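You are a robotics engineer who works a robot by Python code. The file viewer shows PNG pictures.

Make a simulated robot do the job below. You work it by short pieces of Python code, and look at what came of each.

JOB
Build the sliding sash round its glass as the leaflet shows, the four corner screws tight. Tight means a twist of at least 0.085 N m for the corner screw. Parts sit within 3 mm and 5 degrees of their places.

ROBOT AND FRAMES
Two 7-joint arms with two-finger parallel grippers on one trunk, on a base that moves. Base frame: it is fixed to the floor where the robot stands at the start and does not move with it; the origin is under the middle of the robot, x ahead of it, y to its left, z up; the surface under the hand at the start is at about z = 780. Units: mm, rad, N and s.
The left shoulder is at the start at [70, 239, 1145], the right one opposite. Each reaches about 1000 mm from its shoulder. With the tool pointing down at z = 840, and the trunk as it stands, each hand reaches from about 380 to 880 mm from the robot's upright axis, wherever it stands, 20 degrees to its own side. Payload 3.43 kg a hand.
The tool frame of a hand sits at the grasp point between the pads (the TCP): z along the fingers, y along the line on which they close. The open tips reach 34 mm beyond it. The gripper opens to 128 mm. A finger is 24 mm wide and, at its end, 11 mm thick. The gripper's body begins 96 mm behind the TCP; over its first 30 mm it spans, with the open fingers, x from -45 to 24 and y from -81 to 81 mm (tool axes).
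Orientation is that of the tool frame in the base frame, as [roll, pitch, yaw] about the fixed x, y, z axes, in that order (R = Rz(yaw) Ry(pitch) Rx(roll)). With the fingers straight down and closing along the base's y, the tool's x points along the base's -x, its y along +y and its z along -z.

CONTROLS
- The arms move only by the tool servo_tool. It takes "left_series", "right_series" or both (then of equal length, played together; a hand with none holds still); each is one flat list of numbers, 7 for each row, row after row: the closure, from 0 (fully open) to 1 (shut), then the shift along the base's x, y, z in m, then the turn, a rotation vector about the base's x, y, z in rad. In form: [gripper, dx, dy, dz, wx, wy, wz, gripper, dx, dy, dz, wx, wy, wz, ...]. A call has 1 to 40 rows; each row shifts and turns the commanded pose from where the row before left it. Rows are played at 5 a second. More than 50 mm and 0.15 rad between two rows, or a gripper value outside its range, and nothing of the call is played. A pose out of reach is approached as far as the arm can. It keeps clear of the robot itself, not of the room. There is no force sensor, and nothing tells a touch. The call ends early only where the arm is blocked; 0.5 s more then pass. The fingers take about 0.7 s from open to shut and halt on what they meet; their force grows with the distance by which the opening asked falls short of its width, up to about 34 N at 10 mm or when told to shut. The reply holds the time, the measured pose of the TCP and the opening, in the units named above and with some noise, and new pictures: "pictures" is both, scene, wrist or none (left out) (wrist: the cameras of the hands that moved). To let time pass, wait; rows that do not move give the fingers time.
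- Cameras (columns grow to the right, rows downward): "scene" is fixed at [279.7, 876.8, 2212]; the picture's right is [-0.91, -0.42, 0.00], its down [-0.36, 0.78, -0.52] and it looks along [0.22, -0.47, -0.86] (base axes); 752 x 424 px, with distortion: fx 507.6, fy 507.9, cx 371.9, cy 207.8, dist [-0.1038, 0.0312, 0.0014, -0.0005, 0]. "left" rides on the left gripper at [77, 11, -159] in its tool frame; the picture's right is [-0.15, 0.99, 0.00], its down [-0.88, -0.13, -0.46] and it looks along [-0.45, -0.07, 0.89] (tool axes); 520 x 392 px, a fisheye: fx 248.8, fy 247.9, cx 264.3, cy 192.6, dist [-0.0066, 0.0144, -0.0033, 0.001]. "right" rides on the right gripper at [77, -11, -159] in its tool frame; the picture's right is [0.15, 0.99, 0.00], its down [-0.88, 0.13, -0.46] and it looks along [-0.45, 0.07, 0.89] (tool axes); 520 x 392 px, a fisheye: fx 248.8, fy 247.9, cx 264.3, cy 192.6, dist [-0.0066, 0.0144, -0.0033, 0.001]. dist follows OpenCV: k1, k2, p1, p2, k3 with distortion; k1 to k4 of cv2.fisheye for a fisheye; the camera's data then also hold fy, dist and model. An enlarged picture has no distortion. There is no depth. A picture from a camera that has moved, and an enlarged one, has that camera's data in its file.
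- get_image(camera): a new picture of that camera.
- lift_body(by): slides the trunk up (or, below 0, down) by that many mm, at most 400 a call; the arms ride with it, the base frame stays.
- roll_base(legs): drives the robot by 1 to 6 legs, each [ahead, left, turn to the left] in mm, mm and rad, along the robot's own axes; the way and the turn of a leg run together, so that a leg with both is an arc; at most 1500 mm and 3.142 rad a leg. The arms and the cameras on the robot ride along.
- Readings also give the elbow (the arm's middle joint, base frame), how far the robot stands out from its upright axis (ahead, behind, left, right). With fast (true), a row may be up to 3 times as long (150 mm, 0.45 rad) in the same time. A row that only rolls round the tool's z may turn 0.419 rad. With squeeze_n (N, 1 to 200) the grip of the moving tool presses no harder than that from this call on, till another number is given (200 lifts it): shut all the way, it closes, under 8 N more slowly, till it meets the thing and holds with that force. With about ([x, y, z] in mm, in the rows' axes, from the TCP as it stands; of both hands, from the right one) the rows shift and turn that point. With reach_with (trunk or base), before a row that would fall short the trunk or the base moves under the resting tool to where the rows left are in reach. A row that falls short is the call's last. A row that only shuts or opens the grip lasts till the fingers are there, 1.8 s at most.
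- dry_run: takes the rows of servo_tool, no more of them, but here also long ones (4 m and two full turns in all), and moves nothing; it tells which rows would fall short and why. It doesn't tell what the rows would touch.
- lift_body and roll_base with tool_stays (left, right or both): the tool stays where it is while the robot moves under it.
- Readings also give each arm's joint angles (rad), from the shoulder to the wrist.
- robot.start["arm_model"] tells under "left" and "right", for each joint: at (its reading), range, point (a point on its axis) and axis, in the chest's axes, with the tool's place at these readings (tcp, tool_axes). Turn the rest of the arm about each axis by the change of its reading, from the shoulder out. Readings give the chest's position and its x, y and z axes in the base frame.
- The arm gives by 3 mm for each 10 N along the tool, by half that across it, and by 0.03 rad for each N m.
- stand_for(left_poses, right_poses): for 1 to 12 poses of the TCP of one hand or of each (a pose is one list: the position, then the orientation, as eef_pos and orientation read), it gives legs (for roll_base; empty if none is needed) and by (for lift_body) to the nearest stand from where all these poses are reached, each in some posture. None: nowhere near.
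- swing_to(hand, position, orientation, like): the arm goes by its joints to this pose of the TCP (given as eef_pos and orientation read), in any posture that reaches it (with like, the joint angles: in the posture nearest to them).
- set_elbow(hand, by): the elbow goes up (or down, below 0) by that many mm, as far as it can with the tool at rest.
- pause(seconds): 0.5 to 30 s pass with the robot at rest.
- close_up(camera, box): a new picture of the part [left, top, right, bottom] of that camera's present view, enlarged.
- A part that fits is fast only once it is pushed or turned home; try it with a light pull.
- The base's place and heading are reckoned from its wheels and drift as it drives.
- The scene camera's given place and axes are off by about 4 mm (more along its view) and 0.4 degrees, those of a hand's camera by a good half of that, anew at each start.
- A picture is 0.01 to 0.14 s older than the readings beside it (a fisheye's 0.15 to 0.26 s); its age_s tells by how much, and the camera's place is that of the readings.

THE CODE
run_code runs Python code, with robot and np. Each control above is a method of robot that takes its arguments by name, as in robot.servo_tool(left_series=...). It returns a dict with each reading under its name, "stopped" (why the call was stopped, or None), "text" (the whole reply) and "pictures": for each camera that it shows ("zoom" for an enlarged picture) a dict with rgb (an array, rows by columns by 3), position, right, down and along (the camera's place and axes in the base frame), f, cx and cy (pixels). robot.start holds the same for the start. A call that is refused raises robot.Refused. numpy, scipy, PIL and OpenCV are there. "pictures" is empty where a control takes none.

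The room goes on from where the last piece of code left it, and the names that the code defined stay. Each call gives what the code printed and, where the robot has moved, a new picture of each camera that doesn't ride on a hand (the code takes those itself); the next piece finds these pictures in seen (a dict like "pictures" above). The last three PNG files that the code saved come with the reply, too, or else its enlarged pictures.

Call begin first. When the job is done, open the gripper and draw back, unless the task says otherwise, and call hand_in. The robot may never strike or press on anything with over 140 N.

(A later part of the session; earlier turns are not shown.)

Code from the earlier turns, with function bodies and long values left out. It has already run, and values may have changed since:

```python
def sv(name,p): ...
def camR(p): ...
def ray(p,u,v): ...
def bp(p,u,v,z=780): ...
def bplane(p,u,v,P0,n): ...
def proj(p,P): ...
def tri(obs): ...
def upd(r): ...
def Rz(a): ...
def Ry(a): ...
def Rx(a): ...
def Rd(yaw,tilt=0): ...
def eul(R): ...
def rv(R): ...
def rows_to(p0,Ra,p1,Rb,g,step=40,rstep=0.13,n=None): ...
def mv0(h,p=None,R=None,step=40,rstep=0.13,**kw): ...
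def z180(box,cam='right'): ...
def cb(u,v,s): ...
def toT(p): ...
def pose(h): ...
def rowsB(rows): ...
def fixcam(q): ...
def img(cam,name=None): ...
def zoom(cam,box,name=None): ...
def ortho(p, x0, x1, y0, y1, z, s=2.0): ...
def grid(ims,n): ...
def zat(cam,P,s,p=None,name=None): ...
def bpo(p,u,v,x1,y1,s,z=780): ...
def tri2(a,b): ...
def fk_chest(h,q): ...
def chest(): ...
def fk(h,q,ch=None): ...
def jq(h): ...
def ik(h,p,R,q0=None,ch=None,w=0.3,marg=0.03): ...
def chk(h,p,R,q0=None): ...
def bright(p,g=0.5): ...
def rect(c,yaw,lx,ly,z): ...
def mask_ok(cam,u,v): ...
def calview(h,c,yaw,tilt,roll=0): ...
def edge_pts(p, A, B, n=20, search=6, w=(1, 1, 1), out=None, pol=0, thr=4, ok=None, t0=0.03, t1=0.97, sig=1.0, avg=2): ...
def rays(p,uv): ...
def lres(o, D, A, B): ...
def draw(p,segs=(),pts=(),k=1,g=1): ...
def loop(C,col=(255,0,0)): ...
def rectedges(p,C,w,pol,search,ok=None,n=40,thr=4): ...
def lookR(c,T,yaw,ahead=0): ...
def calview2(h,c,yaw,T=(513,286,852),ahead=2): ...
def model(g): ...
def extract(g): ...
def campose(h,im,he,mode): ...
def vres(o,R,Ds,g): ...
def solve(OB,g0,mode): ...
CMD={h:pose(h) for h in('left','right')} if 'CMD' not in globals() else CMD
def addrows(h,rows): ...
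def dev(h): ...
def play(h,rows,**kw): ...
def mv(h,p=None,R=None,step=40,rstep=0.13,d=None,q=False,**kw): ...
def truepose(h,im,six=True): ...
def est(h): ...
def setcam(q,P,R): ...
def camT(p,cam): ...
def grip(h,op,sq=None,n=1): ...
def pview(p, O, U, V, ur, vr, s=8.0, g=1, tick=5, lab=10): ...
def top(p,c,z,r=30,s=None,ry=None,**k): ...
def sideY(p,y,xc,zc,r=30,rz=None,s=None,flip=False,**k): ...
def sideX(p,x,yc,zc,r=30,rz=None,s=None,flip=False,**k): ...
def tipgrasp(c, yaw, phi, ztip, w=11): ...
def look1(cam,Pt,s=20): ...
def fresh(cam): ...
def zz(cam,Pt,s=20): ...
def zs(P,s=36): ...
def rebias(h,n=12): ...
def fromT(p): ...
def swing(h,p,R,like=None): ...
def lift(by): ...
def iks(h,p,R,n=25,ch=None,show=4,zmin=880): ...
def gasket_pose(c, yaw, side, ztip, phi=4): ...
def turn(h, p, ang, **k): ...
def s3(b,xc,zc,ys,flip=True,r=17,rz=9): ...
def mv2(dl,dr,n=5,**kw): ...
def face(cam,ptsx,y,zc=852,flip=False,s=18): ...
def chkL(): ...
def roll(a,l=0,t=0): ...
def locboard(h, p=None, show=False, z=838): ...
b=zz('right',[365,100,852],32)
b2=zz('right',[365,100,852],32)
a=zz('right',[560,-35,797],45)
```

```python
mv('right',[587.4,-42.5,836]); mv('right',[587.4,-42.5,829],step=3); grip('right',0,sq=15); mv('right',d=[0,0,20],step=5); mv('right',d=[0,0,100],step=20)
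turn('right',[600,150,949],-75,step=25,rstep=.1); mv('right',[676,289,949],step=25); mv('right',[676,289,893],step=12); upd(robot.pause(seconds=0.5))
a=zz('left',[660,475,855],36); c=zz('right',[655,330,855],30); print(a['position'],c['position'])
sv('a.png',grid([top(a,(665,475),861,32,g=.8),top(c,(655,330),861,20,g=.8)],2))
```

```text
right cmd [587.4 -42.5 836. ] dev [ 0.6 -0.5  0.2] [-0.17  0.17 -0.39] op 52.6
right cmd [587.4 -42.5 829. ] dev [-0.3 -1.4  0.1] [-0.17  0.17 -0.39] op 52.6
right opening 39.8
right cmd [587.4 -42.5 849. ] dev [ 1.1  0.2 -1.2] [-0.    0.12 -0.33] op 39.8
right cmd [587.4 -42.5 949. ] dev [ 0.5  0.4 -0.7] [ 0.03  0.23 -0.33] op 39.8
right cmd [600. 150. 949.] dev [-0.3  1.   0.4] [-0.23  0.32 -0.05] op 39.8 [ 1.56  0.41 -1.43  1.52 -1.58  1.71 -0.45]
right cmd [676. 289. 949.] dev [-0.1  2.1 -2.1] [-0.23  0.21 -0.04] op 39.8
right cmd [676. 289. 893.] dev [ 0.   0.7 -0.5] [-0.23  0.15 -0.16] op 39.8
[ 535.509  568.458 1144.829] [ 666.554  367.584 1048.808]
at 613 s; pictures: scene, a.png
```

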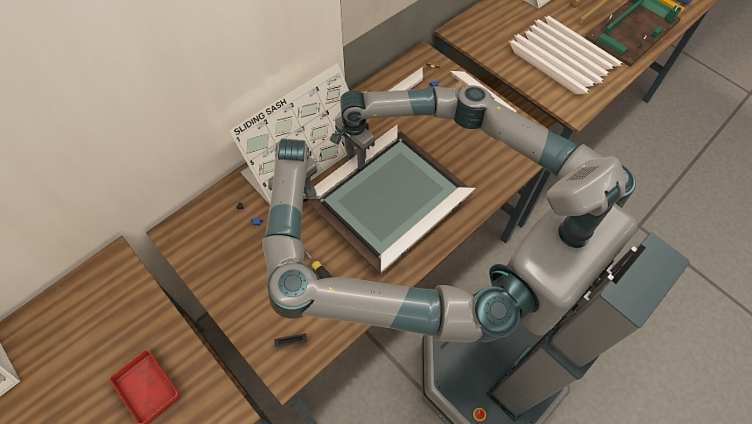

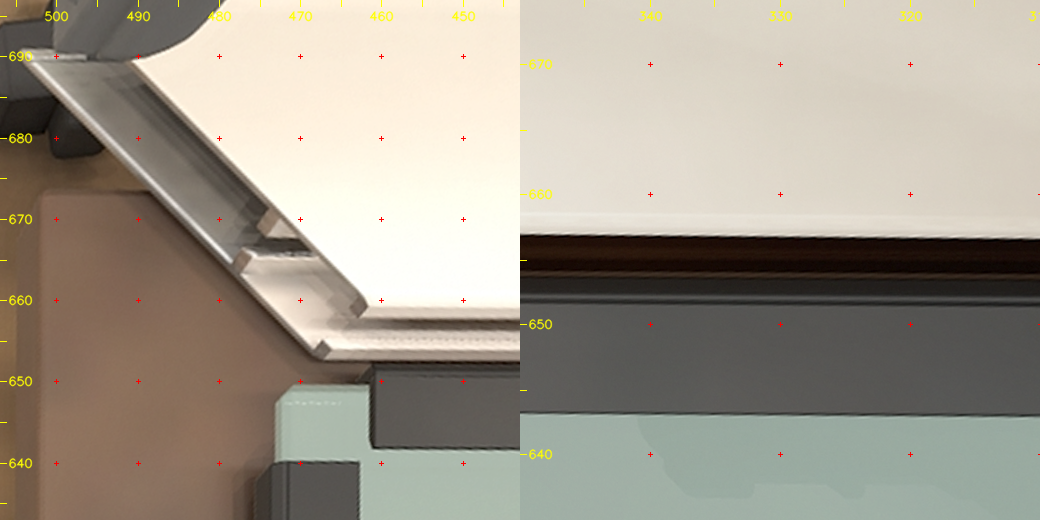

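```python
mv('right',d=[-1,-2.2,-3.7],step=1.5); out=[]
for d in(0,7):
    if d: mv('right',d=[-d,0,0],step=1)
    upd(robot.pause(seconds=0.5)); a=zz('left',[650,468,855],22); out.append(top(a,(652,468),857,18,g=.9))
sv('a.png',grid(out,2))
```

```text
right cmd [675.  286.8 889.3] dev [-0.5  2.  -0.3] [-0.05  0.26 -0.16] op 39.8
right cmd [668.  286.8 889.3] dev [ 0.4  1.8 -0. ] [-0.23  0.15 -0.16] op 39.8
at 617 s; pictures: scene, a.png
```

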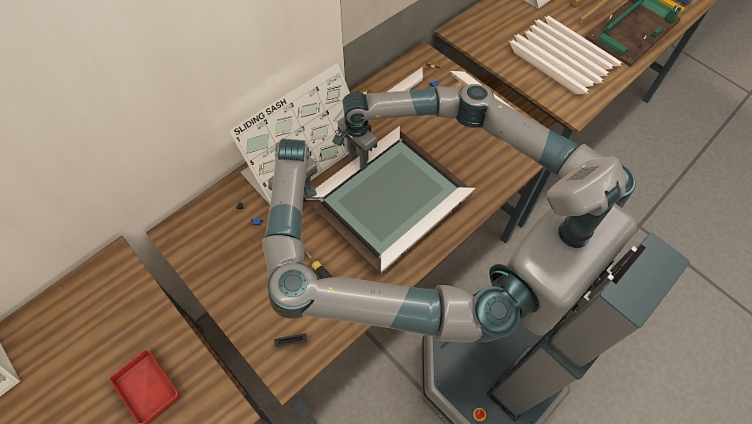

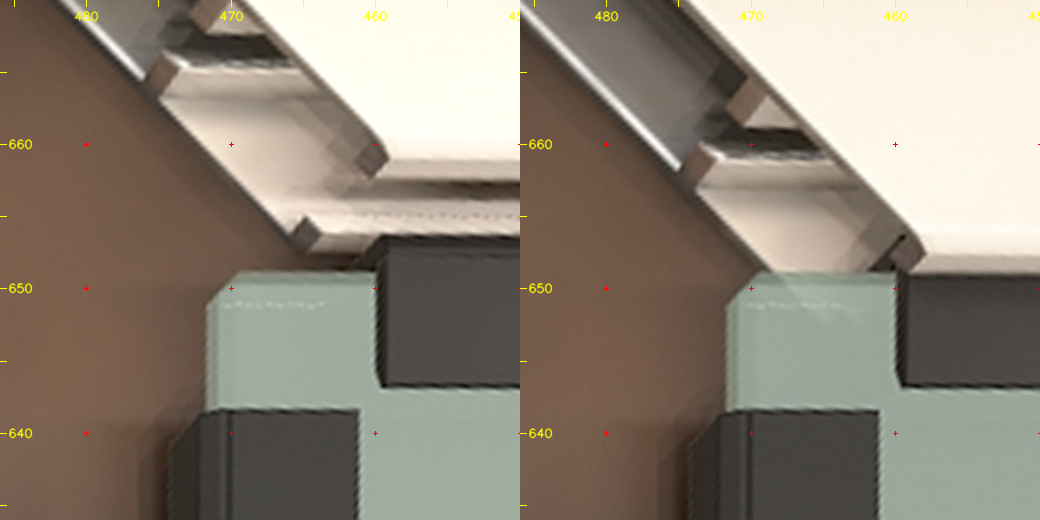

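```python
mv('right',d=[-8.5,1.7,0],step=1); upd(robot.pause(seconds=0.5)); a=zz('left',[650,468,855],22)
grip('right',50); mv('right',d=[0,0,30],step=10); b=zz('left',[650,468,855],22)
sv('a.png',grid([top(a,(648,466),857,18,g=.9),top(b,(648,466),857,18,g=.9)],2))
```

```text
right cmd [659.5 288.5 889.3] dev [ 1.4 -0.   0.6] [-0.06  0.03 -0.1 ] op 39.8
right opening 49.7
right cmd [659.5 288.5 919.3] dev [ 0.3  0.5 -0.7] [-0.06  0.03 -0.1 ] op 49.7
at 621 s; pictures: scene, a.png
```

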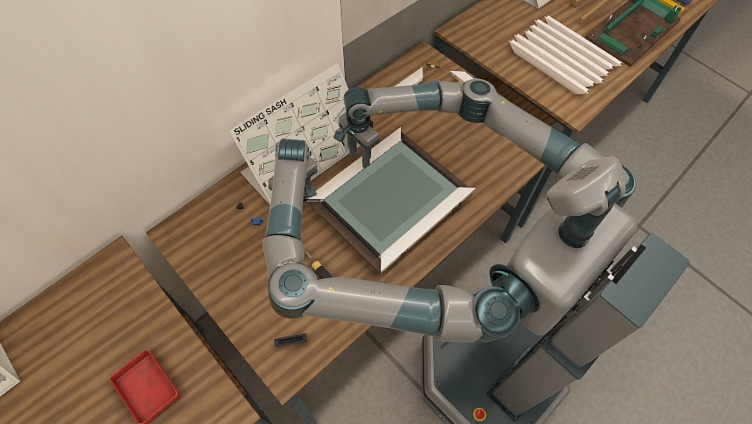

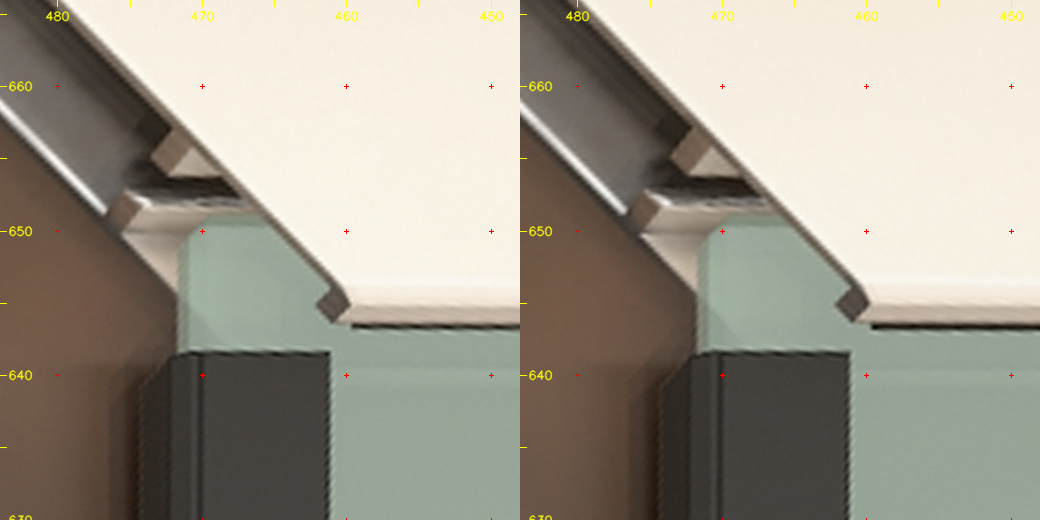

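```python
grip('right',0,sq=200); grip('left',0,sq=200)
mv('right',[700,289,920]); mv('right',[700,289,877],step=12)
mv('left',[450,450,1000],Rd(45)); mv('left',[324,291,960],Rd(89.55)); mv('left',[324,291,877],step=15)
mv2([7,0,0],[-7,0,0]); mv2([4,0,0],[-4,0,0]); upd(robot.pause(seconds=0.5)); mv2([-11,0,0],[11,0,0]); mv2([0,0,90],[0,0,90])
mv('left',[480,560,1050],Rd(0)); mv('right',[600,0,1000],Rd(-45))
```

```text
right opening 0.1
left opening 0.0
right cmd [700. 289. 920.] dev [ 0.5  1.  -1. ] [-0.34  0.21  0.07] op 0.1
right cmd [700. 289. 877.] dev [-0.1  1.2 -1.2] [-0.34  0.09 -0.04] op 0.1
left cmd [ 450.  450. 1000.] dev [-2.   0.6 -1.6] [ 0.23  0.23 -0.05] op 0.0
left cmd [324. 291. 960.] dev [-1.9  0.2  0.7] [ 0.06  0.55 -0.13] op 0.0
left cmd [324. 291. 877.] dev [-1.2  0.5 -0.3] [-0.11  0.61 -0.25] op 0.0
left cmd [331. 291. 877.] dev [-1.6  0.8 -1.9] [-0.11  0.61 -0.25]
right cmd [693. 289. 877.] dev [ 0.8  1.6 -1. ] [-0.34  0.09 -0.04]
left cmd [335. 291. 877.] dev [-2.9  1.  -1.9] [ 0.01  0.84 -0.25]
right cmd [689. 289. 877.] dev [ 2.  -0.6 -1.1] [-0.35 -0.26 -0.04]
left cmd [324. 291. 877.] dev [-1.   0.1 -1.4] [-0.05  0.44 -0.25]
right cmd [700. 289. 877.] dev [-0.1  1.2 -1.8] [-0.29  0.04  0.07]
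left cmd [324. 291. 967.] dev [-0.8  1.3 -0.8] [-0.05  0.55 -0.25]
right cmd [700. 289. 967.] dev [-0.1 -0.7 -0.8] [-0.29  0.04 -0.04]
left cmd [ 480.  560. 1050.] dev [-2.   0.6 -1.3] [ 0.21  0.11 -0.15] op 0.0
right cmd [ 600.    0. 1000.] dev [ 0.2  0.3 -1.7] [-0.31 -0.02 -0.36] op 0.1
at 643 s; pictures: scene
```

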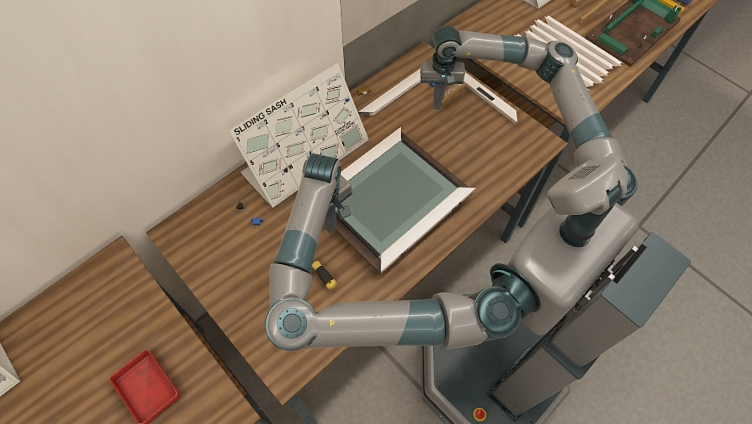

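```python
rebias('right',8); rebias('left',8); grip('right',70)
mv('right',[540,-290,950],Rd(0,5)); b1=zz('right',[455,-300,797],36)
mv('right',[680,-300,950],Rd(0,15)); b2=zz('right',[755,-312,797],33); b3=zz('right',[607,-305,797],50)
sv('a.png',grid([top(b2,(755,-312),797,30),top(b1,(455,-300),797,30),top(b3,(607,-305),797,50)],3))
```

```text
rebias right [ 0.322  0.375 -0.7  ] [-0.2    0.064 -0.102] 8
rebias left [-1.823  0.593 -1.4  ] [ 0.216  0.16  -0.062] 8
right opening 69.3
right cmd [ 540. -290.  950.] dev [-0.9  0.9 -1. ] [-0.02 -0.1  -0.09] op 69.3
right cmd [ 680. -300.  950.] dev [-2.1 -1.8 -2.4] [ 0.09 -0.13  0.05] op 69.3
at 648 s; pictures: scene, a.png
```

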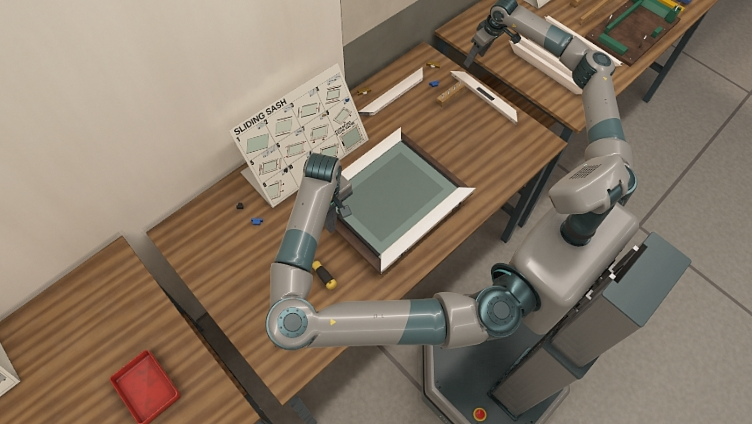

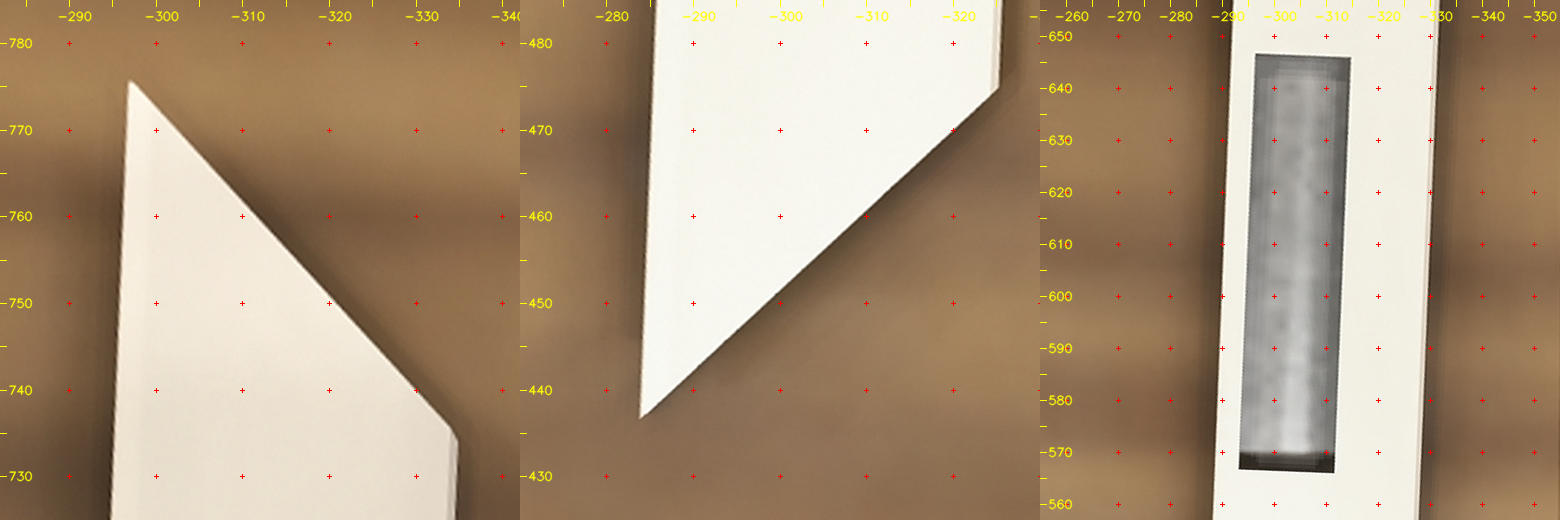

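```python
mv('left',[470,700,1020],Rd(0,0))
mv('right',[605.5,-310.2,900],Rd(-2.17)); grip('right',52); mv('right',[605.5,-310.2,838]); mv('right',[605.5,-310.2,829.6],step=3); grip('right',0,sq=15); mv('right',d=[0,0,20],step=5); mv('right',d=[0,0,110],step=20)
mv('right',[520,100,960],Rd(-0.45),step=30); mv('right',[513.5,496,960],step=30); mv('right',[513.5,496,894],step=12); upd(robot.pause(seconds=0.5))
a=zz('left',[378,470,855],30); c=zz('right',[470,470,855],30); print(a['position'],c['position'])
sv('a.png',grid([top(a,(372,478),857,32,g=.9),top(c,(470,470),861,20,g=.8),img('left')],3))
```

```text
left cmd [ 470.  700. 1020.] dev [ 0.1 -1.1  0. ] [ 0.21  0.11 -0.03] op 0.0
right cmd [ 605.5 -310.2  900. ] dev [-0.9  0.5  0.4] [-0.1  -0.17 -0.1 ] op 69.3
right opening 51.7
right cmd [ 605.5 -310.2  838. ] dev [-1.4 -1.6 -2.4] [-0.1  -0.11 -0.1 ] op 51.7
right cmd [ 605.5 -310.2  829.6] dev [ 0.7  0.1 -0.1] [-0.1  -0.11 -0.1 ] op 51.7
right opening 39.8
right cmd [ 605.5 -310.2  849.6] dev [ 0.   1.1 -0.6] [-0.15  0.06 -0.16] op 39.8
right cmd [ 605.5 -310.2  959.6] dev [ 1.2 -0.4 -0.3] [-0.15  0.06 -0.16] op 39.8
right cmd [520. 100. 960.] dev [ 0.5  0.5 -1.7] [ 0.15  0.06 -0.1 ] op 39.8
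right cmd [513.5 496.  960. ] dev [-0.1  0.5 -2.4] [ 0.03  0.06 -0.1 ] op 39.8
right cmd [513.5 496.  894. ] dev [-0.3  0.5 -1.5] [ 0.03  0.06 -0.1 ] op 39.8
[ 393.396  708.465 1180.096] [ 435.873  486.47  1049.634]
at 667 s; pictures: scene, a.png
```

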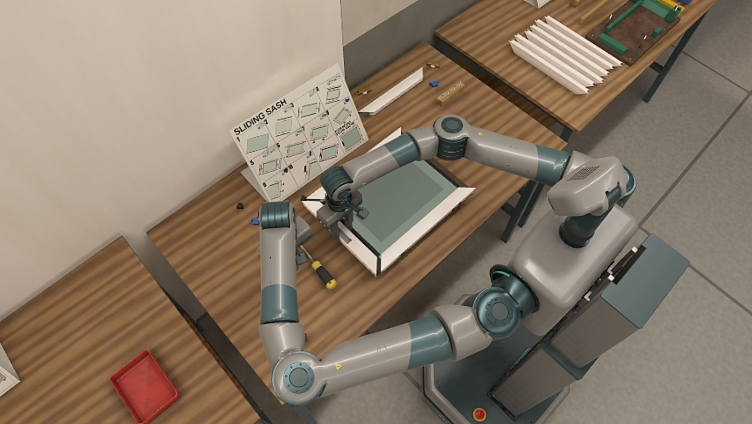

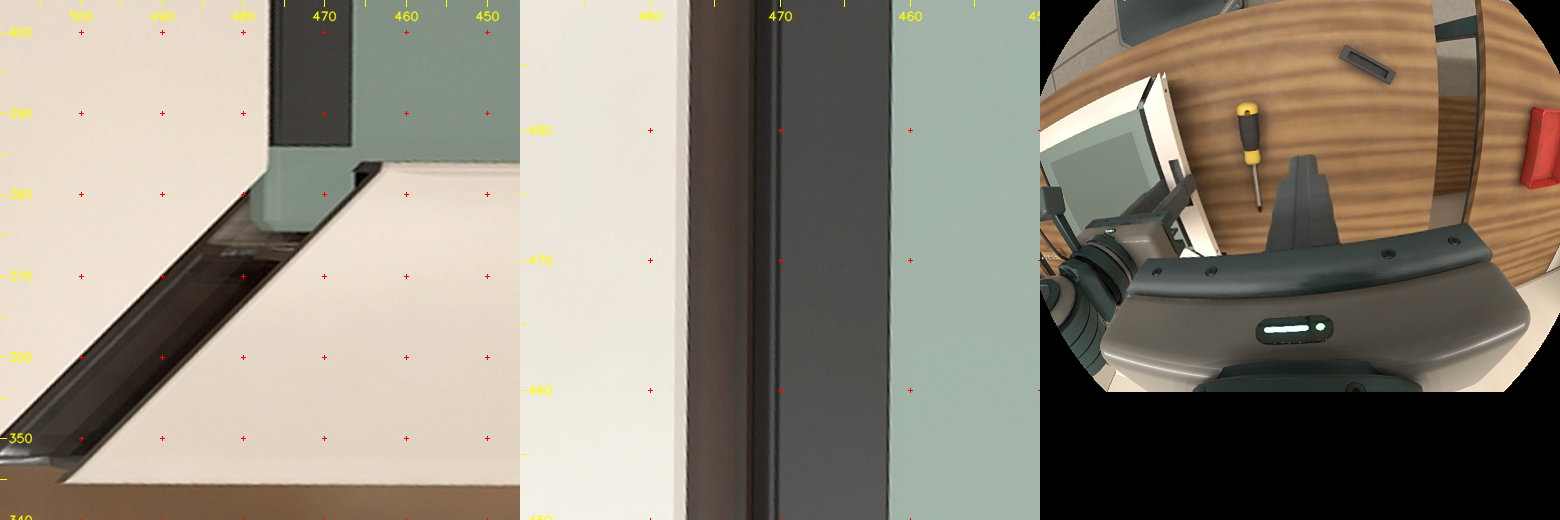

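```python
mv('right',d=[0.5,-2,-3.8],step=1.5); out=[]
for d in(7,6):
    mv('right',d=[0,-d,0],step=1)
    upd(robot.pause(seconds=0.5)); a=zz('left',[372,475,855],26); out.append(top(a,(366,480),857,28,g=.9))
sv('a.png',grid(out,2))
```

```text
right cmd [514.  494.  890.2] dev [ 0.3  1.1 -1. ] [ 0.03  0.06 -0.1 ] op 39.8
right cmd [514.  487.  890.2] dev [ 0.1  2.  -0.9] [ 0.15  0.06 -0.1 ] op 39.8
right cmd [514.  481.  890.2] dev [-0.3  1.7 -1.8] [ 0.03  0.06 -0.1 ] op 39.8
at 672 s; pictures: scene, a.png
```

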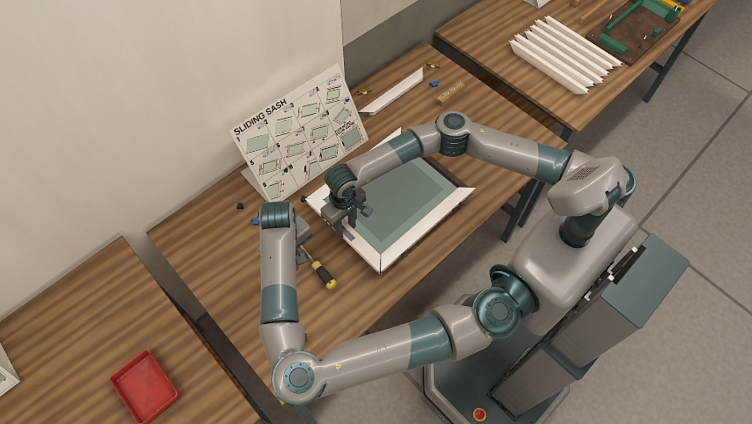

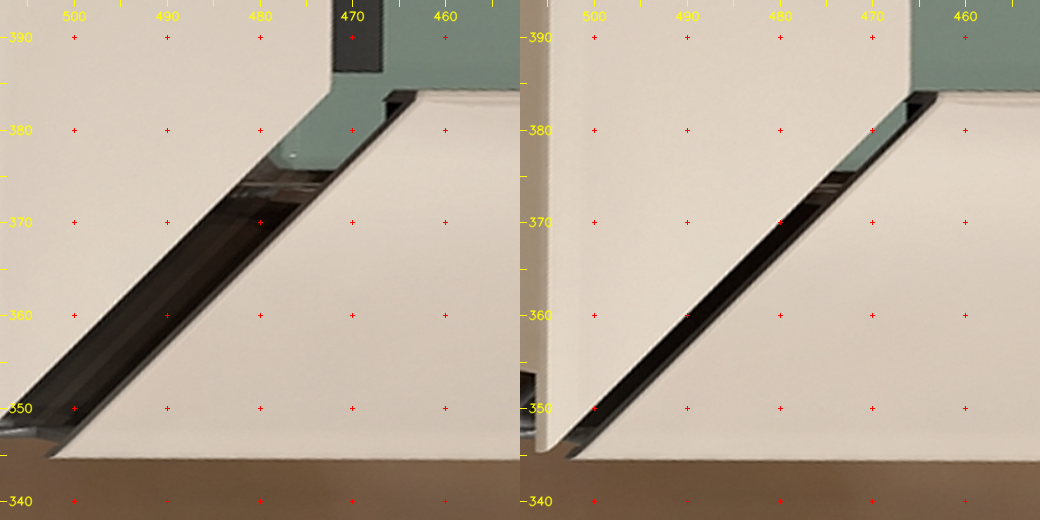

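```python
mv('right',d=[-0.3,-4,0],step=1); upd(robot.pause(seconds=0.5)); grip('right',50); mv('right',d=[0,0,40],step=10); grip('right',70)
a=zz('left',[372,475,855],26)
mv('right',[640,440,960],Rd(0,10)); b=zz('right',[660,478,857],32)
sv('a.png',grid([top(a,(366,480),857,28,g=.9),top(b,(662,478),857,28,g=.9)],2))
```

```text
right cmd [513.7 477.  890.2] dev [-0.7  3.4 -0.6] [0.26 0.06 0.13] op 39.8
right opening 50.0
right cmd [513.7 477.  930.2] dev [-0.5  0.8 -1.9] [-0.09 -0.23  0.01] op 50.0
right opening 69.9
right cmd [640. 440. 960.] dev [-0.   0.8 -0.1] [0.03 0.15 0.09] op 69.9
at 679 s; pictures: scene, a.png
```

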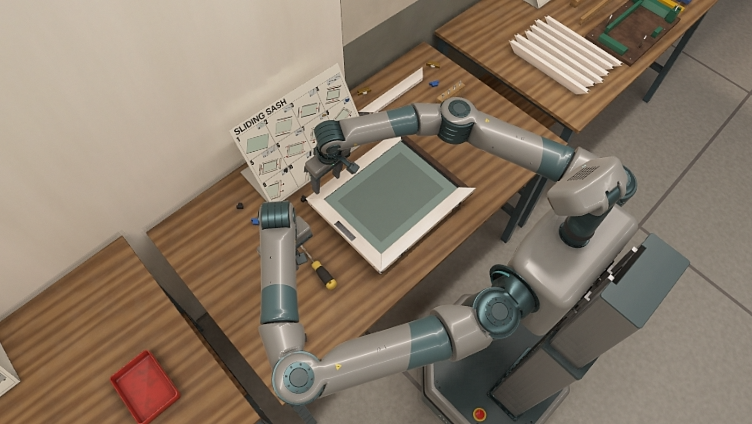

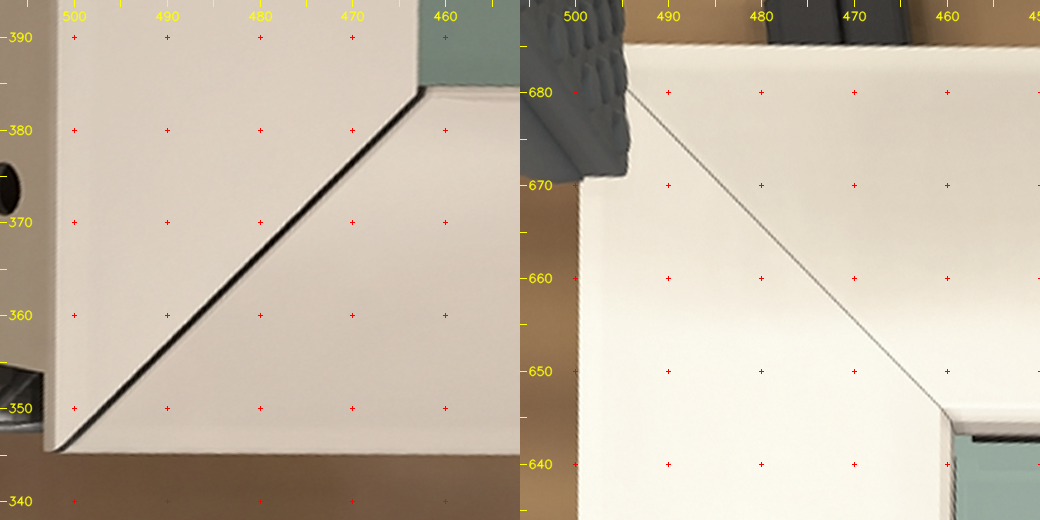

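```python
mv('right',[560,0,1000],Rd(-20,0)); mv('left',[450,650,1020])
roll(100)
mv('right',[800,-65,980],Rd(0,20)); pr=img('right')
b1=zz('right',[848,80,797],32); b2=zz('right',[848,-210,797],32)
sv('a.png',grid([pr,top(b1,(848,80),797,30),top(b2,(848,-210),797,30)],3))
```

```text
right cmd [ 560.    0. 1000.] dev [-0.7 -0.3 -2.3] [-0.09 -0.15 -0.03] op 69.9
left cmd [ 450.  650. 1020.] dev [-0.  -0.7 -1.1] [ 0.44 -0.   -0.09] op 0.0
left dev [-2.93 -1.33 -0.1 ] [ 0.32  0.06 -0.03]
right dev [-3.61 -0.78 -2.1 ] [ 0.21 -0.02 -0.09]
base [ 44.4 245.9   0. ] -0.06
right cmd [800. -65. 980.] dev [-3.5 -2.8 -2.3] [0.03 0.   0.03] op 69.9
at 686 s; pictures: scene, a.png
```

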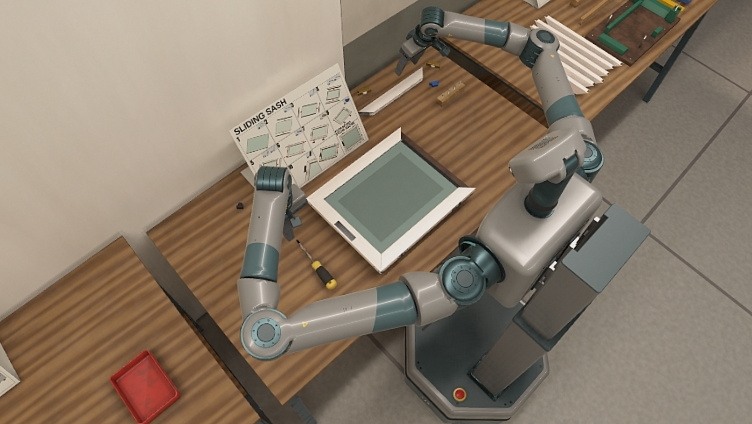

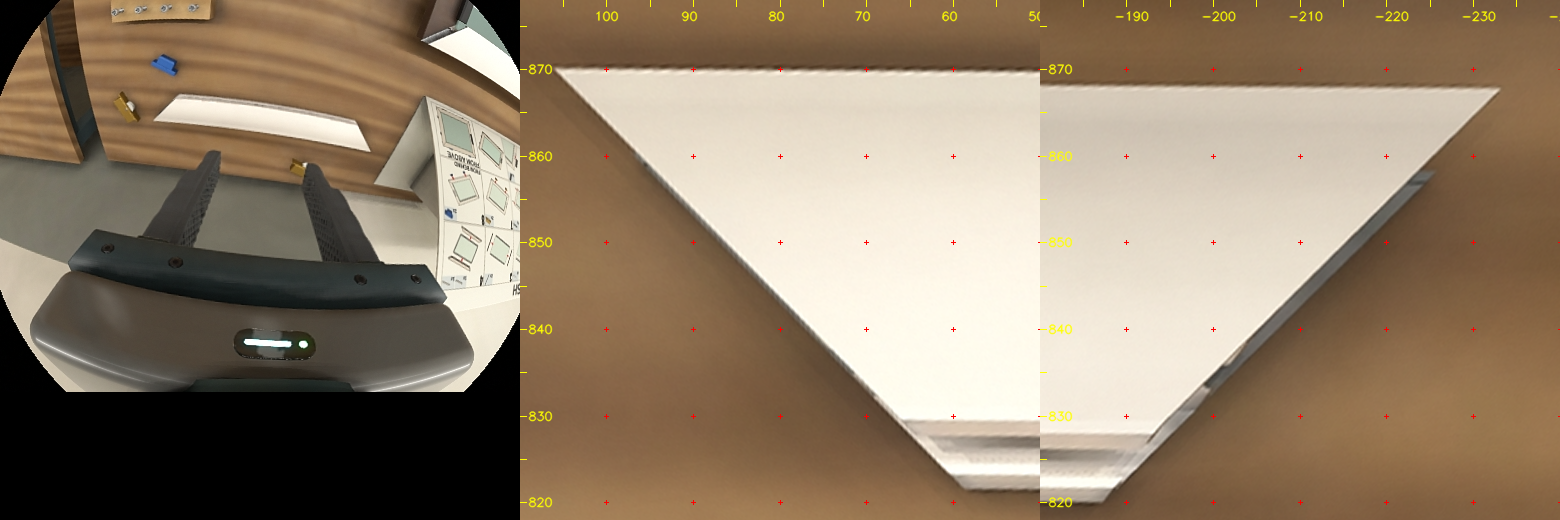

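```python
rebias('right',2); 
mv('right',[800,-65,950],Rd(-90.4)); grip('right',52); mv('right',[848.5,-63.3,900]); mv('right',[848.5,-63.3,850]); a=zz('right',[848,-35,797],45)
sv('a.png',top(a,(848,-40),797,35))
```

```text
rebias right [-3.489 -2.849 -2.3  ] [0.032 0.004 0.034] 1
right cmd [800. -65. 950.] dev [-0.3  2.8  1. ] [-0.   -0.15 -0.05] op 69.9
right opening 53.4
right cmd [848.5 -63.3 900. ] dev [0.9 1.7 0. ] [-0.06 -0.09 -0.05] op 51.5
right cmd [848.5 -63.3 850. ] dev [-1.   1.9  0.3] [-0.06 -0.09 -0.05] op 51.5
at 693 s; pictures: scene, a.png
```

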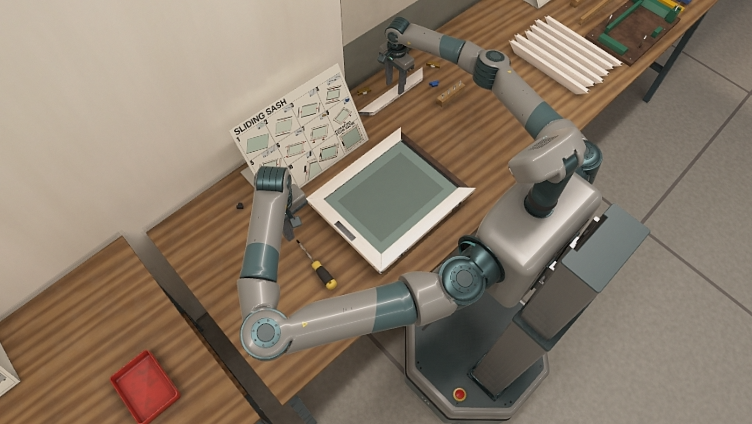

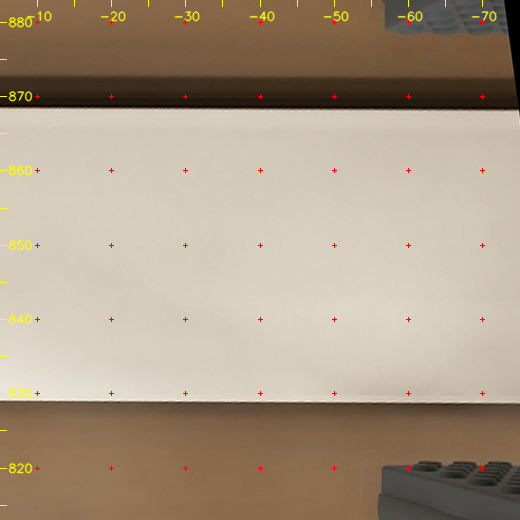

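```python
mv('right',[848.5,-65,836]); mv('right',[848.5,-65,828.7],step=3); grip('right',0,sq=15); mv('right',d=[0,0,20],step=5); mv('right',d=[0,0,110],step=20)
mv('right',[650,-65,960],step=25); turn('right',[511,50,960],-90.05,step=25,rstep=.1)
mv('right',[511,83,960]); mv('right',[511,83,894],step=12)
rebias('left',3); mv('left',[480,330,1050],Rd(-20,5)); grip('left',70); upd(robot.pause(seconds=0.5))
a=zz('left',[365,100,855],26); c=zz('right',[630,105,855],30); print(a['position'],c['position'])
sv('a.png',grid([top(a,(366,98),857,32,g=.9),top(c,(628,105),861,20,g=.8)],2))
```

```text
right cmd [848.5 -65.  836. ] dev [0.1 2.4 1.8] [-0.06 -0.09 -0.05] op 51.5
right cmd [848.5 -65.  828.7] dev [-1.8  1.3  1.4] [-0.06 -0.09 -0.05] op 51.5
right opening 39.2
right cmd [848.5 -65.  848.7] dev [0.6 1.2 2.1] [-0.17  0.04 -0.05] op 39.2
right cmd [848.5 -65.  958.7] dev [-0.7  1.8 -0. ] [-0.17  0.04 -0.05] op 39.2
right cmd [650. -65. 960.] dev [-0.8  3.   0.5] [-0.06  0.03 -0.05] op 39.2
right cmd [511.  50. 960.] dev [-0.7  3.4  0.6] [-0.2   0.35 -0.01] op 39.2 [ 1.52  0.78 -1.34  2.24 -1.48  1.74  1.47]
right cmd [511.  83. 960.] dev [0.7 3.7 0.6] [-0.2   0.12 -0.12] op 39.2
right cmd [511.  83. 894.] dev [-0.4  4.3  1.6] [-0.2   0.12 -0.12] op 39.2
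numpy/_core/fromnumeric.py:3860: RuntimeWarning: Mean of empty slice.
  return _methods._mean(a, axis=axis, dtype=dtype,
numpy/_core/_methods.py:144: RuntimeWarning: invalid value encountered in scalar divide
  ret = ret.dtype.type(ret / rcount)
rebias left nan nan 0
Traceback (most recent call last):
  File "code115", line 5, in <module>
    rebias('left',3); mv('left',[480,330,1050],Rd(-20,5)); grip('left',70); upd(robot.pause(seconds=0.5))
    ~~~~~~^^^^^^^^^^
  File "code49", line 8, in rebias
    CMD[h]=(CMD[h][0]+d,Rot.from_rotvec(w).as_matrix()@CMD[h][1]); LOG[:]=[l for l in LOG if l[0]!=h]
                        ~~~~~~~~~~~~~~~^^^
ValueError: Expected `rot_vec` to have shape (3,) or (N, 3), got ()
at 708 s; pictures: scene
```

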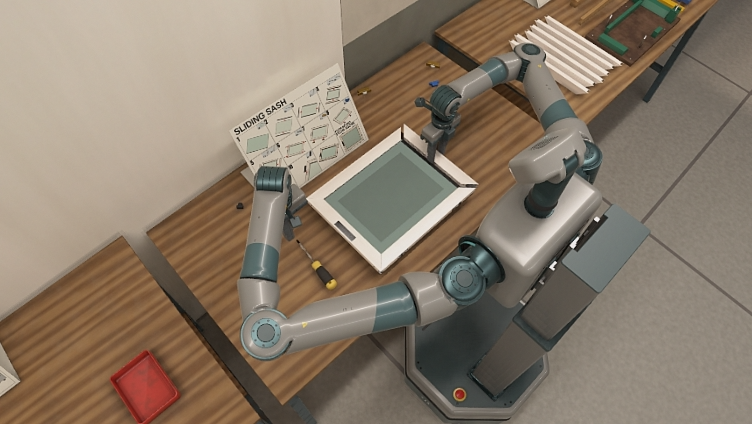

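```python
CMD['left']=pose('left'); rebias('right',4)
mv('left',[500,380,1050],Rd(-20,5)); grip('left',70); upd(robot.pause(seconds=0.5))
a=zz('left',[365,100,855],26); c=zz('right',[630,105,855],30); print(a['position'],c['position'])
sv('a.png',grid([top(a,(366,98),857,32,g=.9),top(c,(628,105),861,20,g=.8)],2))
```

```text
rebias right [-0.552  3.531  0.6  ] [-0.204  0.116 -0.085] 4
left cmd [ 500.  380. 1050.] dev [-1.4 -1.6  3.1] [ 0.05 -0.12 -0.14] op 0.0
left opening 70.2
[ 417.202  418.554 1204.314] [ 589.192   96.413 1050.056]
at 712 s; pictures: scene, a.png
```

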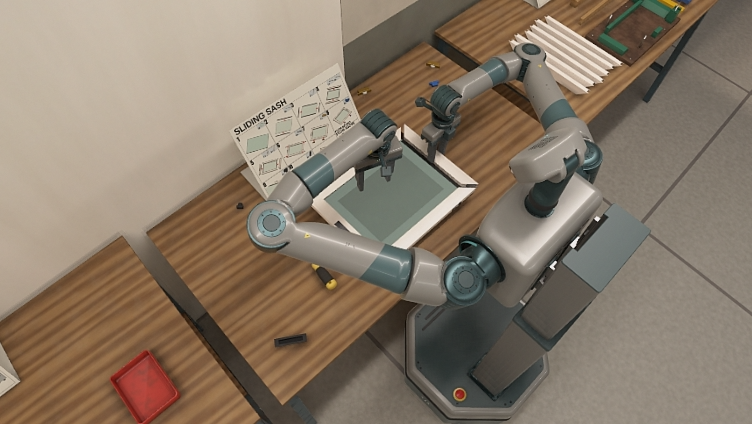

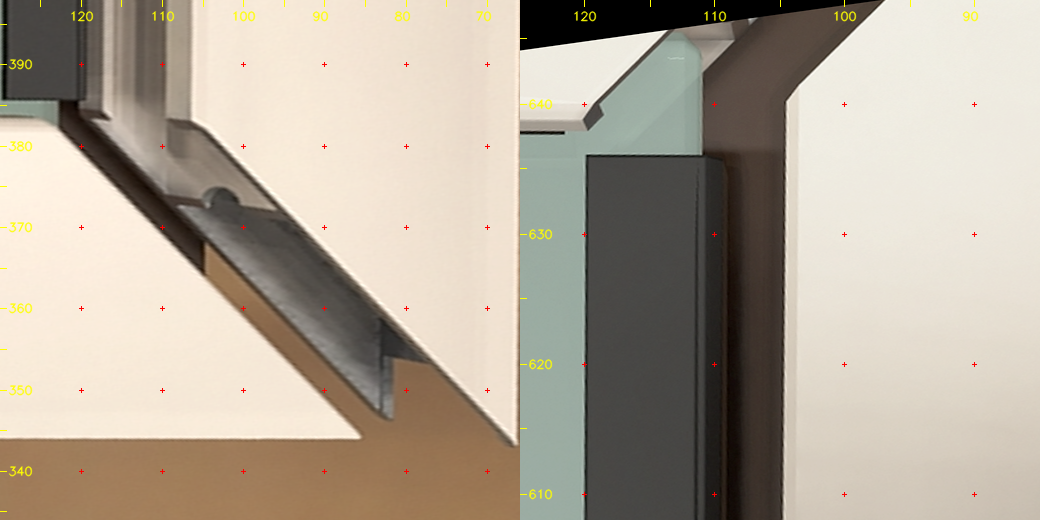

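```python
mv('right',d=[0,2,-5],step=1.5); out=[]
for d in(7,5):
    mv('right',d=[0,d,0],step=1)
    upd(robot.pause(seconds=0.5)); a=zz('left',[365,105,855],24); out.append(top(a,(366,104),857,28,g=.9))
sv('a.png',grid(out,2))
```

```text
right cmd [510.4  88.5 889.6] dev [ 1.5 -0.8  1.2] [-0.   -0.   -0.04] op 39.2
right cmd [510.4  95.5 889.6] dev [ 1.7 -1.3  0.1] [-0.   -0.    0.08] op 39.2
right cmd [510.4 100.5 889.6] dev [ 0.4 -0.7 -0.1] [-0.   -0.    0.08] op 39.2
at 717 s; pictures: scene, a.png
```

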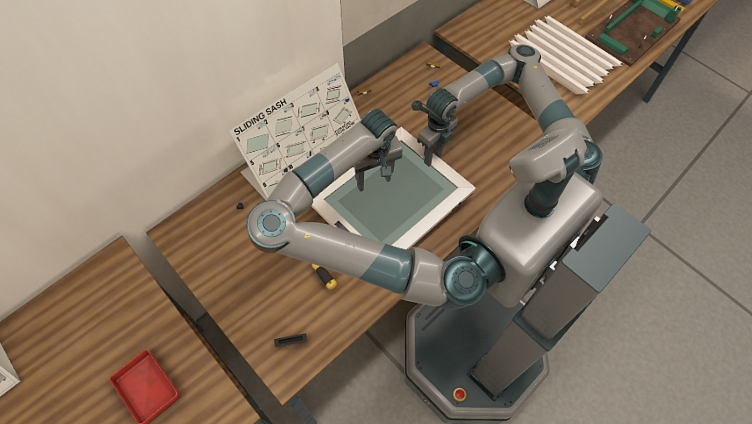

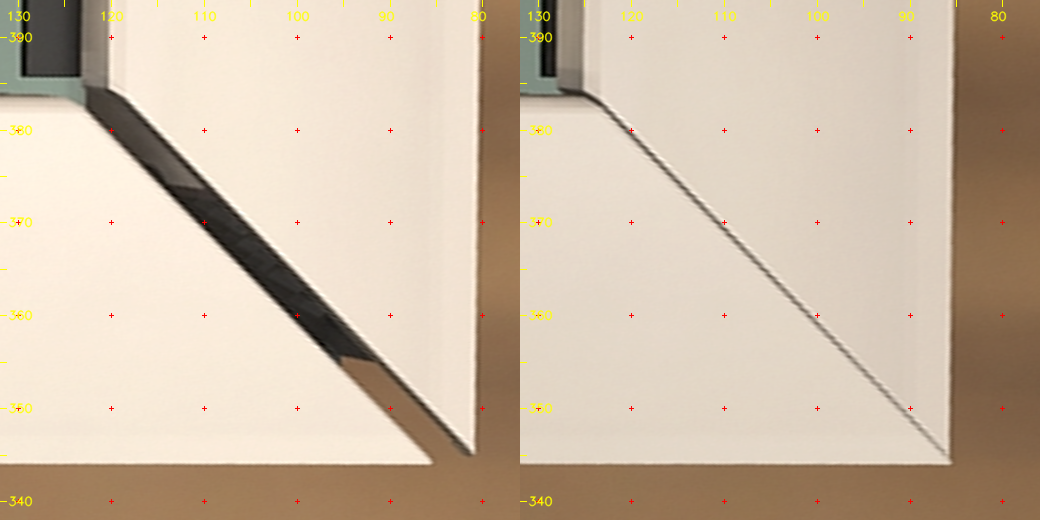

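```python
mv('right',d=[0,2.5,0],step=1); grip('right',50); mv('right',d=[0,0,35],step=10); grip('right',0,sq=200); grip('left',0,sq=200)
mv('right',[511,63,920]); mv('right',[511,63,877],step=12)
mv('left',[514,520,960],Rd(-0.45)); mv('left',[514,517,877],step=15)
mv2([0,-7,0],[0,7,0]); mv2([0,-4,0],[0,4,0]); upd(robot.pause(seconds=0.5)); mv2([0,11,0],[0,-11,0]); mv2([0,0,100],[0,0,100])
mv('left',[600,640,1050]); mv('right',[600,100,1100],Rd(-90))
roll(-140)
mv('right',[500,200,1170],Rd(-90)); grip('right',128); rebias('right',1)
```

```text
right cmd [510.4 103.  889.6] dev [ 2.5 -2.4 -0.5] [-0.17 -0.06  0.19] op 39.2
right opening 49.7
right cmd [510.4 103.  924.6] dev [ 1.3 -1.1  0.5] [ 0.17 -0.29  0.08] op 49.7
right opening 0.3
left opening 0.0
right cmd [511.  63. 920.] dev [1.1 1.  1.3] [ 0.29 -0.23  0.08] op 0.3
right cmd [511.  63. 877.] dev [0.8 0.4 0.1] [ 0.17 -0.23  0.08] op 0.3
left cmd [514. 520. 960.] dev [-1.3 -1.   0.7] [-0.09 -0.11 -0.04] op 0.0
left cmd [514. 517. 877.] dev [-0.9 -0.  -0.1] [ 0.09 -0.12 -0.1 ] op 0.0
left cmd [514. 510. 877.] dev [-0.8  0.9  1.8] [ 0.32 -0.17  0.01]
right cmd [511.  70. 877.] dev [ 0.5 -0.6  0.6] [ 0.05 -0.23  0.08]
left cmd [514. 506. 877.] dev [-1.1  4.9  1.5] [ 0.72 -0.29  0.25]
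right cmd [511.  74. 877.] dev [ 1.6 -3.4  0.5] [-0.06 -0.23  0.08]
left cmd [514. 517. 877.] dev [-0.8 -1.   1.3] [ 0.2  -0.17 -0.04]
right cmd [511.  63. 877.] dev [ 1.4 -0.5  0.7] [ 0.24 -0.23  0.19]
left cmd [514. 517. 977.] dev [-0.3 -1.5 -0.3] [ 0.09 -0.17  0.01]
right cmd [511.  63. 977.] dev [0.5 0.3 1. ] [ 0.24 -0.23  0.19]
left cmd [ 600.  640. 1050.] dev [-2.   0.3  0.6] [-0.21  0.   -0.1 ] op 0.0
right cmd [ 600.  100. 1100.] dev [ 0.4 -1.3  0.5] [ 0.29  0.26 -0.16] op 0.3
left dev [ 3.57 -1.8  -1.1 ] [-0.15 -0.06 -0.27]
right dev [ 1.88 -1.43  1.6 ] [ 0.06  0.21 -0.62]
base [-97.1 244.7   0. ] 0.23
right cmd [ 500.  200. 1170.] dev [ 2.5 -4.3  0.2] [-0.06  0.32 -0.33] op 0.3
right opening 127.9
rebias right [ 1.924 -2.995  0.7  ] [-0.227  0.379 -0.677] 1
at 744 s; pictures: scene
```

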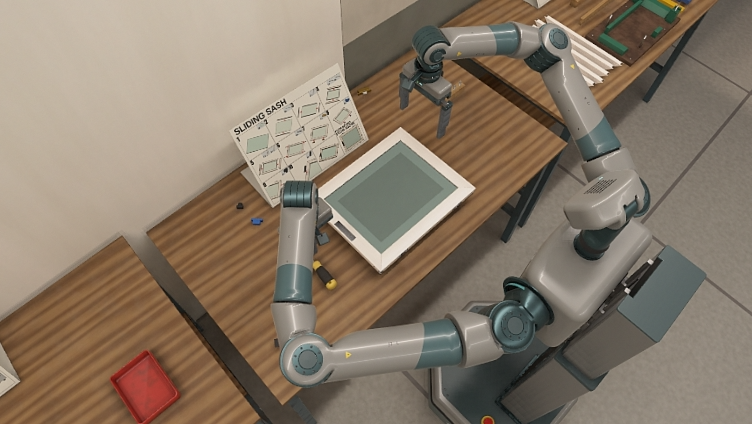

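```python
mv('right',[590,300,1200],Rd(0,2)); pr=img('right'); locboard('right',pr)
FC=rect((512.5,290.3),-0.45,300,380,857)
sv('a.png',grid([top(zz('right',FC[k],22),FC[k],857,27,g=1.2) for k in(0,1,3,2)],2))
```

```text
right cmd [ 590.  300. 1200.] dev [0.3 1.3 0.5] [0.15 0.45 0.31] op 127.9
right pad shift [0.83 0.52 0.01 1.67] [40, 40, 7, 35] 0.1
at 747 s; pictures: scene, a.png
```

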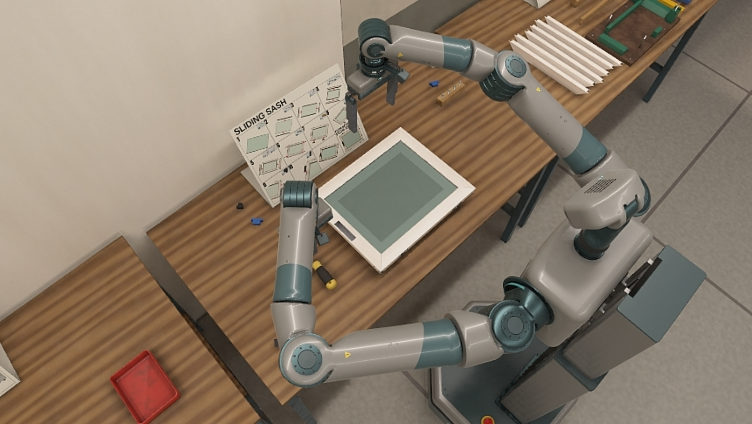

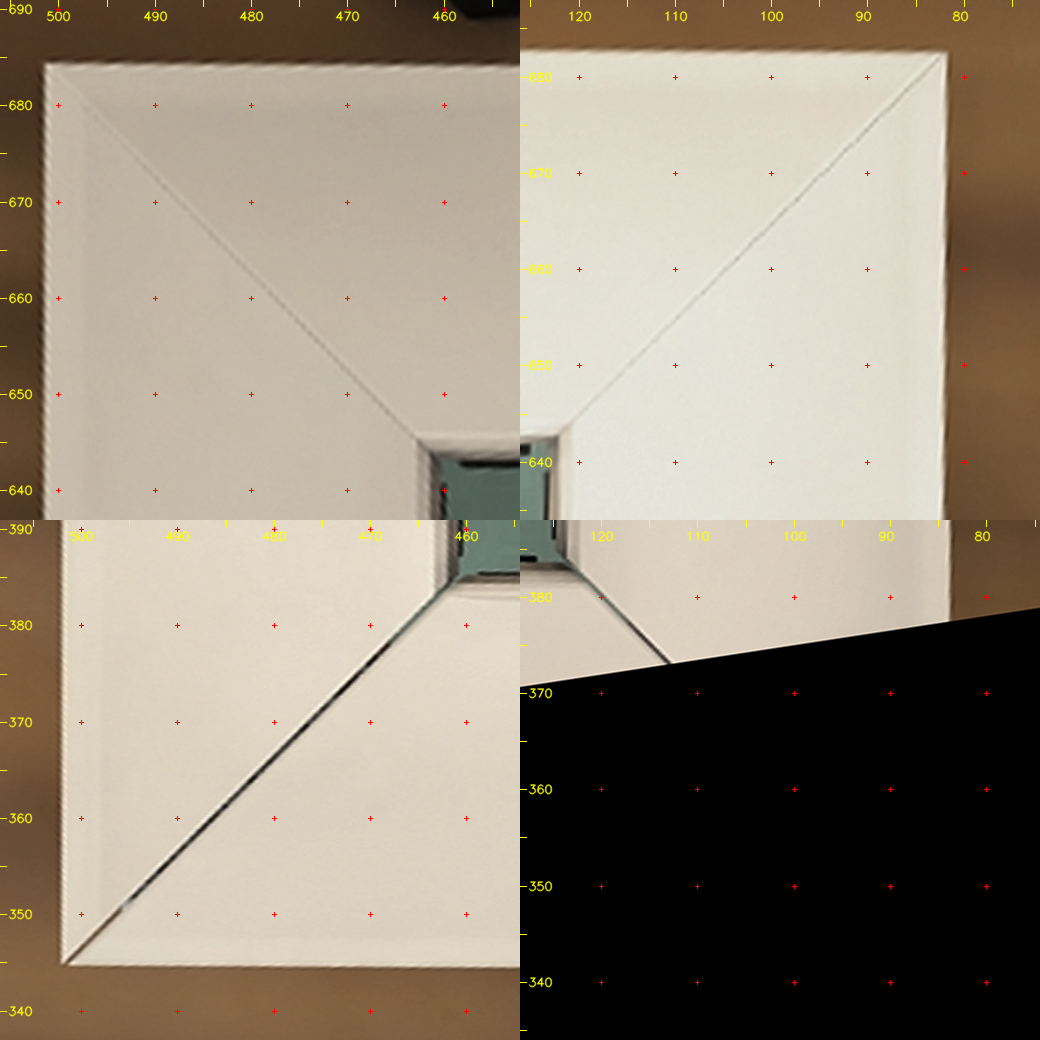

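```python
mv('right',[560,0,1050],Rd(0,15)); grip('right',60); mv('right',[660,-210,930],Rd(0,25))
v1=[zz('right',[700,y,812],22) for y in(-177,-245)]
mv('right',[640,-210,840],Rd(0,50)); print(jq('right'))
v2=[zz('right',[700,y,812],28) for y in(-177,-245)]
pr=img('right')
sv('a.png',grid(v1+v2,2)); sv('b.png',pr)
```

```text
right cmd [ 560.    0. 1050.] dev [-2.   0.5  0.5] [0.14 0.28 0.4 ] op 127.9
right opening 60.4
right cmd [ 660. -210.  930.] dev [-1.6  0.6  0.5] [0.13 0.31 0.2 ] op 60.4
right cmd [ 640. -210.  840.] dev [-0.9  1.9 -0.4] [-0.1   0.27  0.31] op 60.4
[ 1.279  1.143 -1.593  1.731 -2.503  0.684 -2.086]
at 755 s; pictures: scene, a.png, b.png
```

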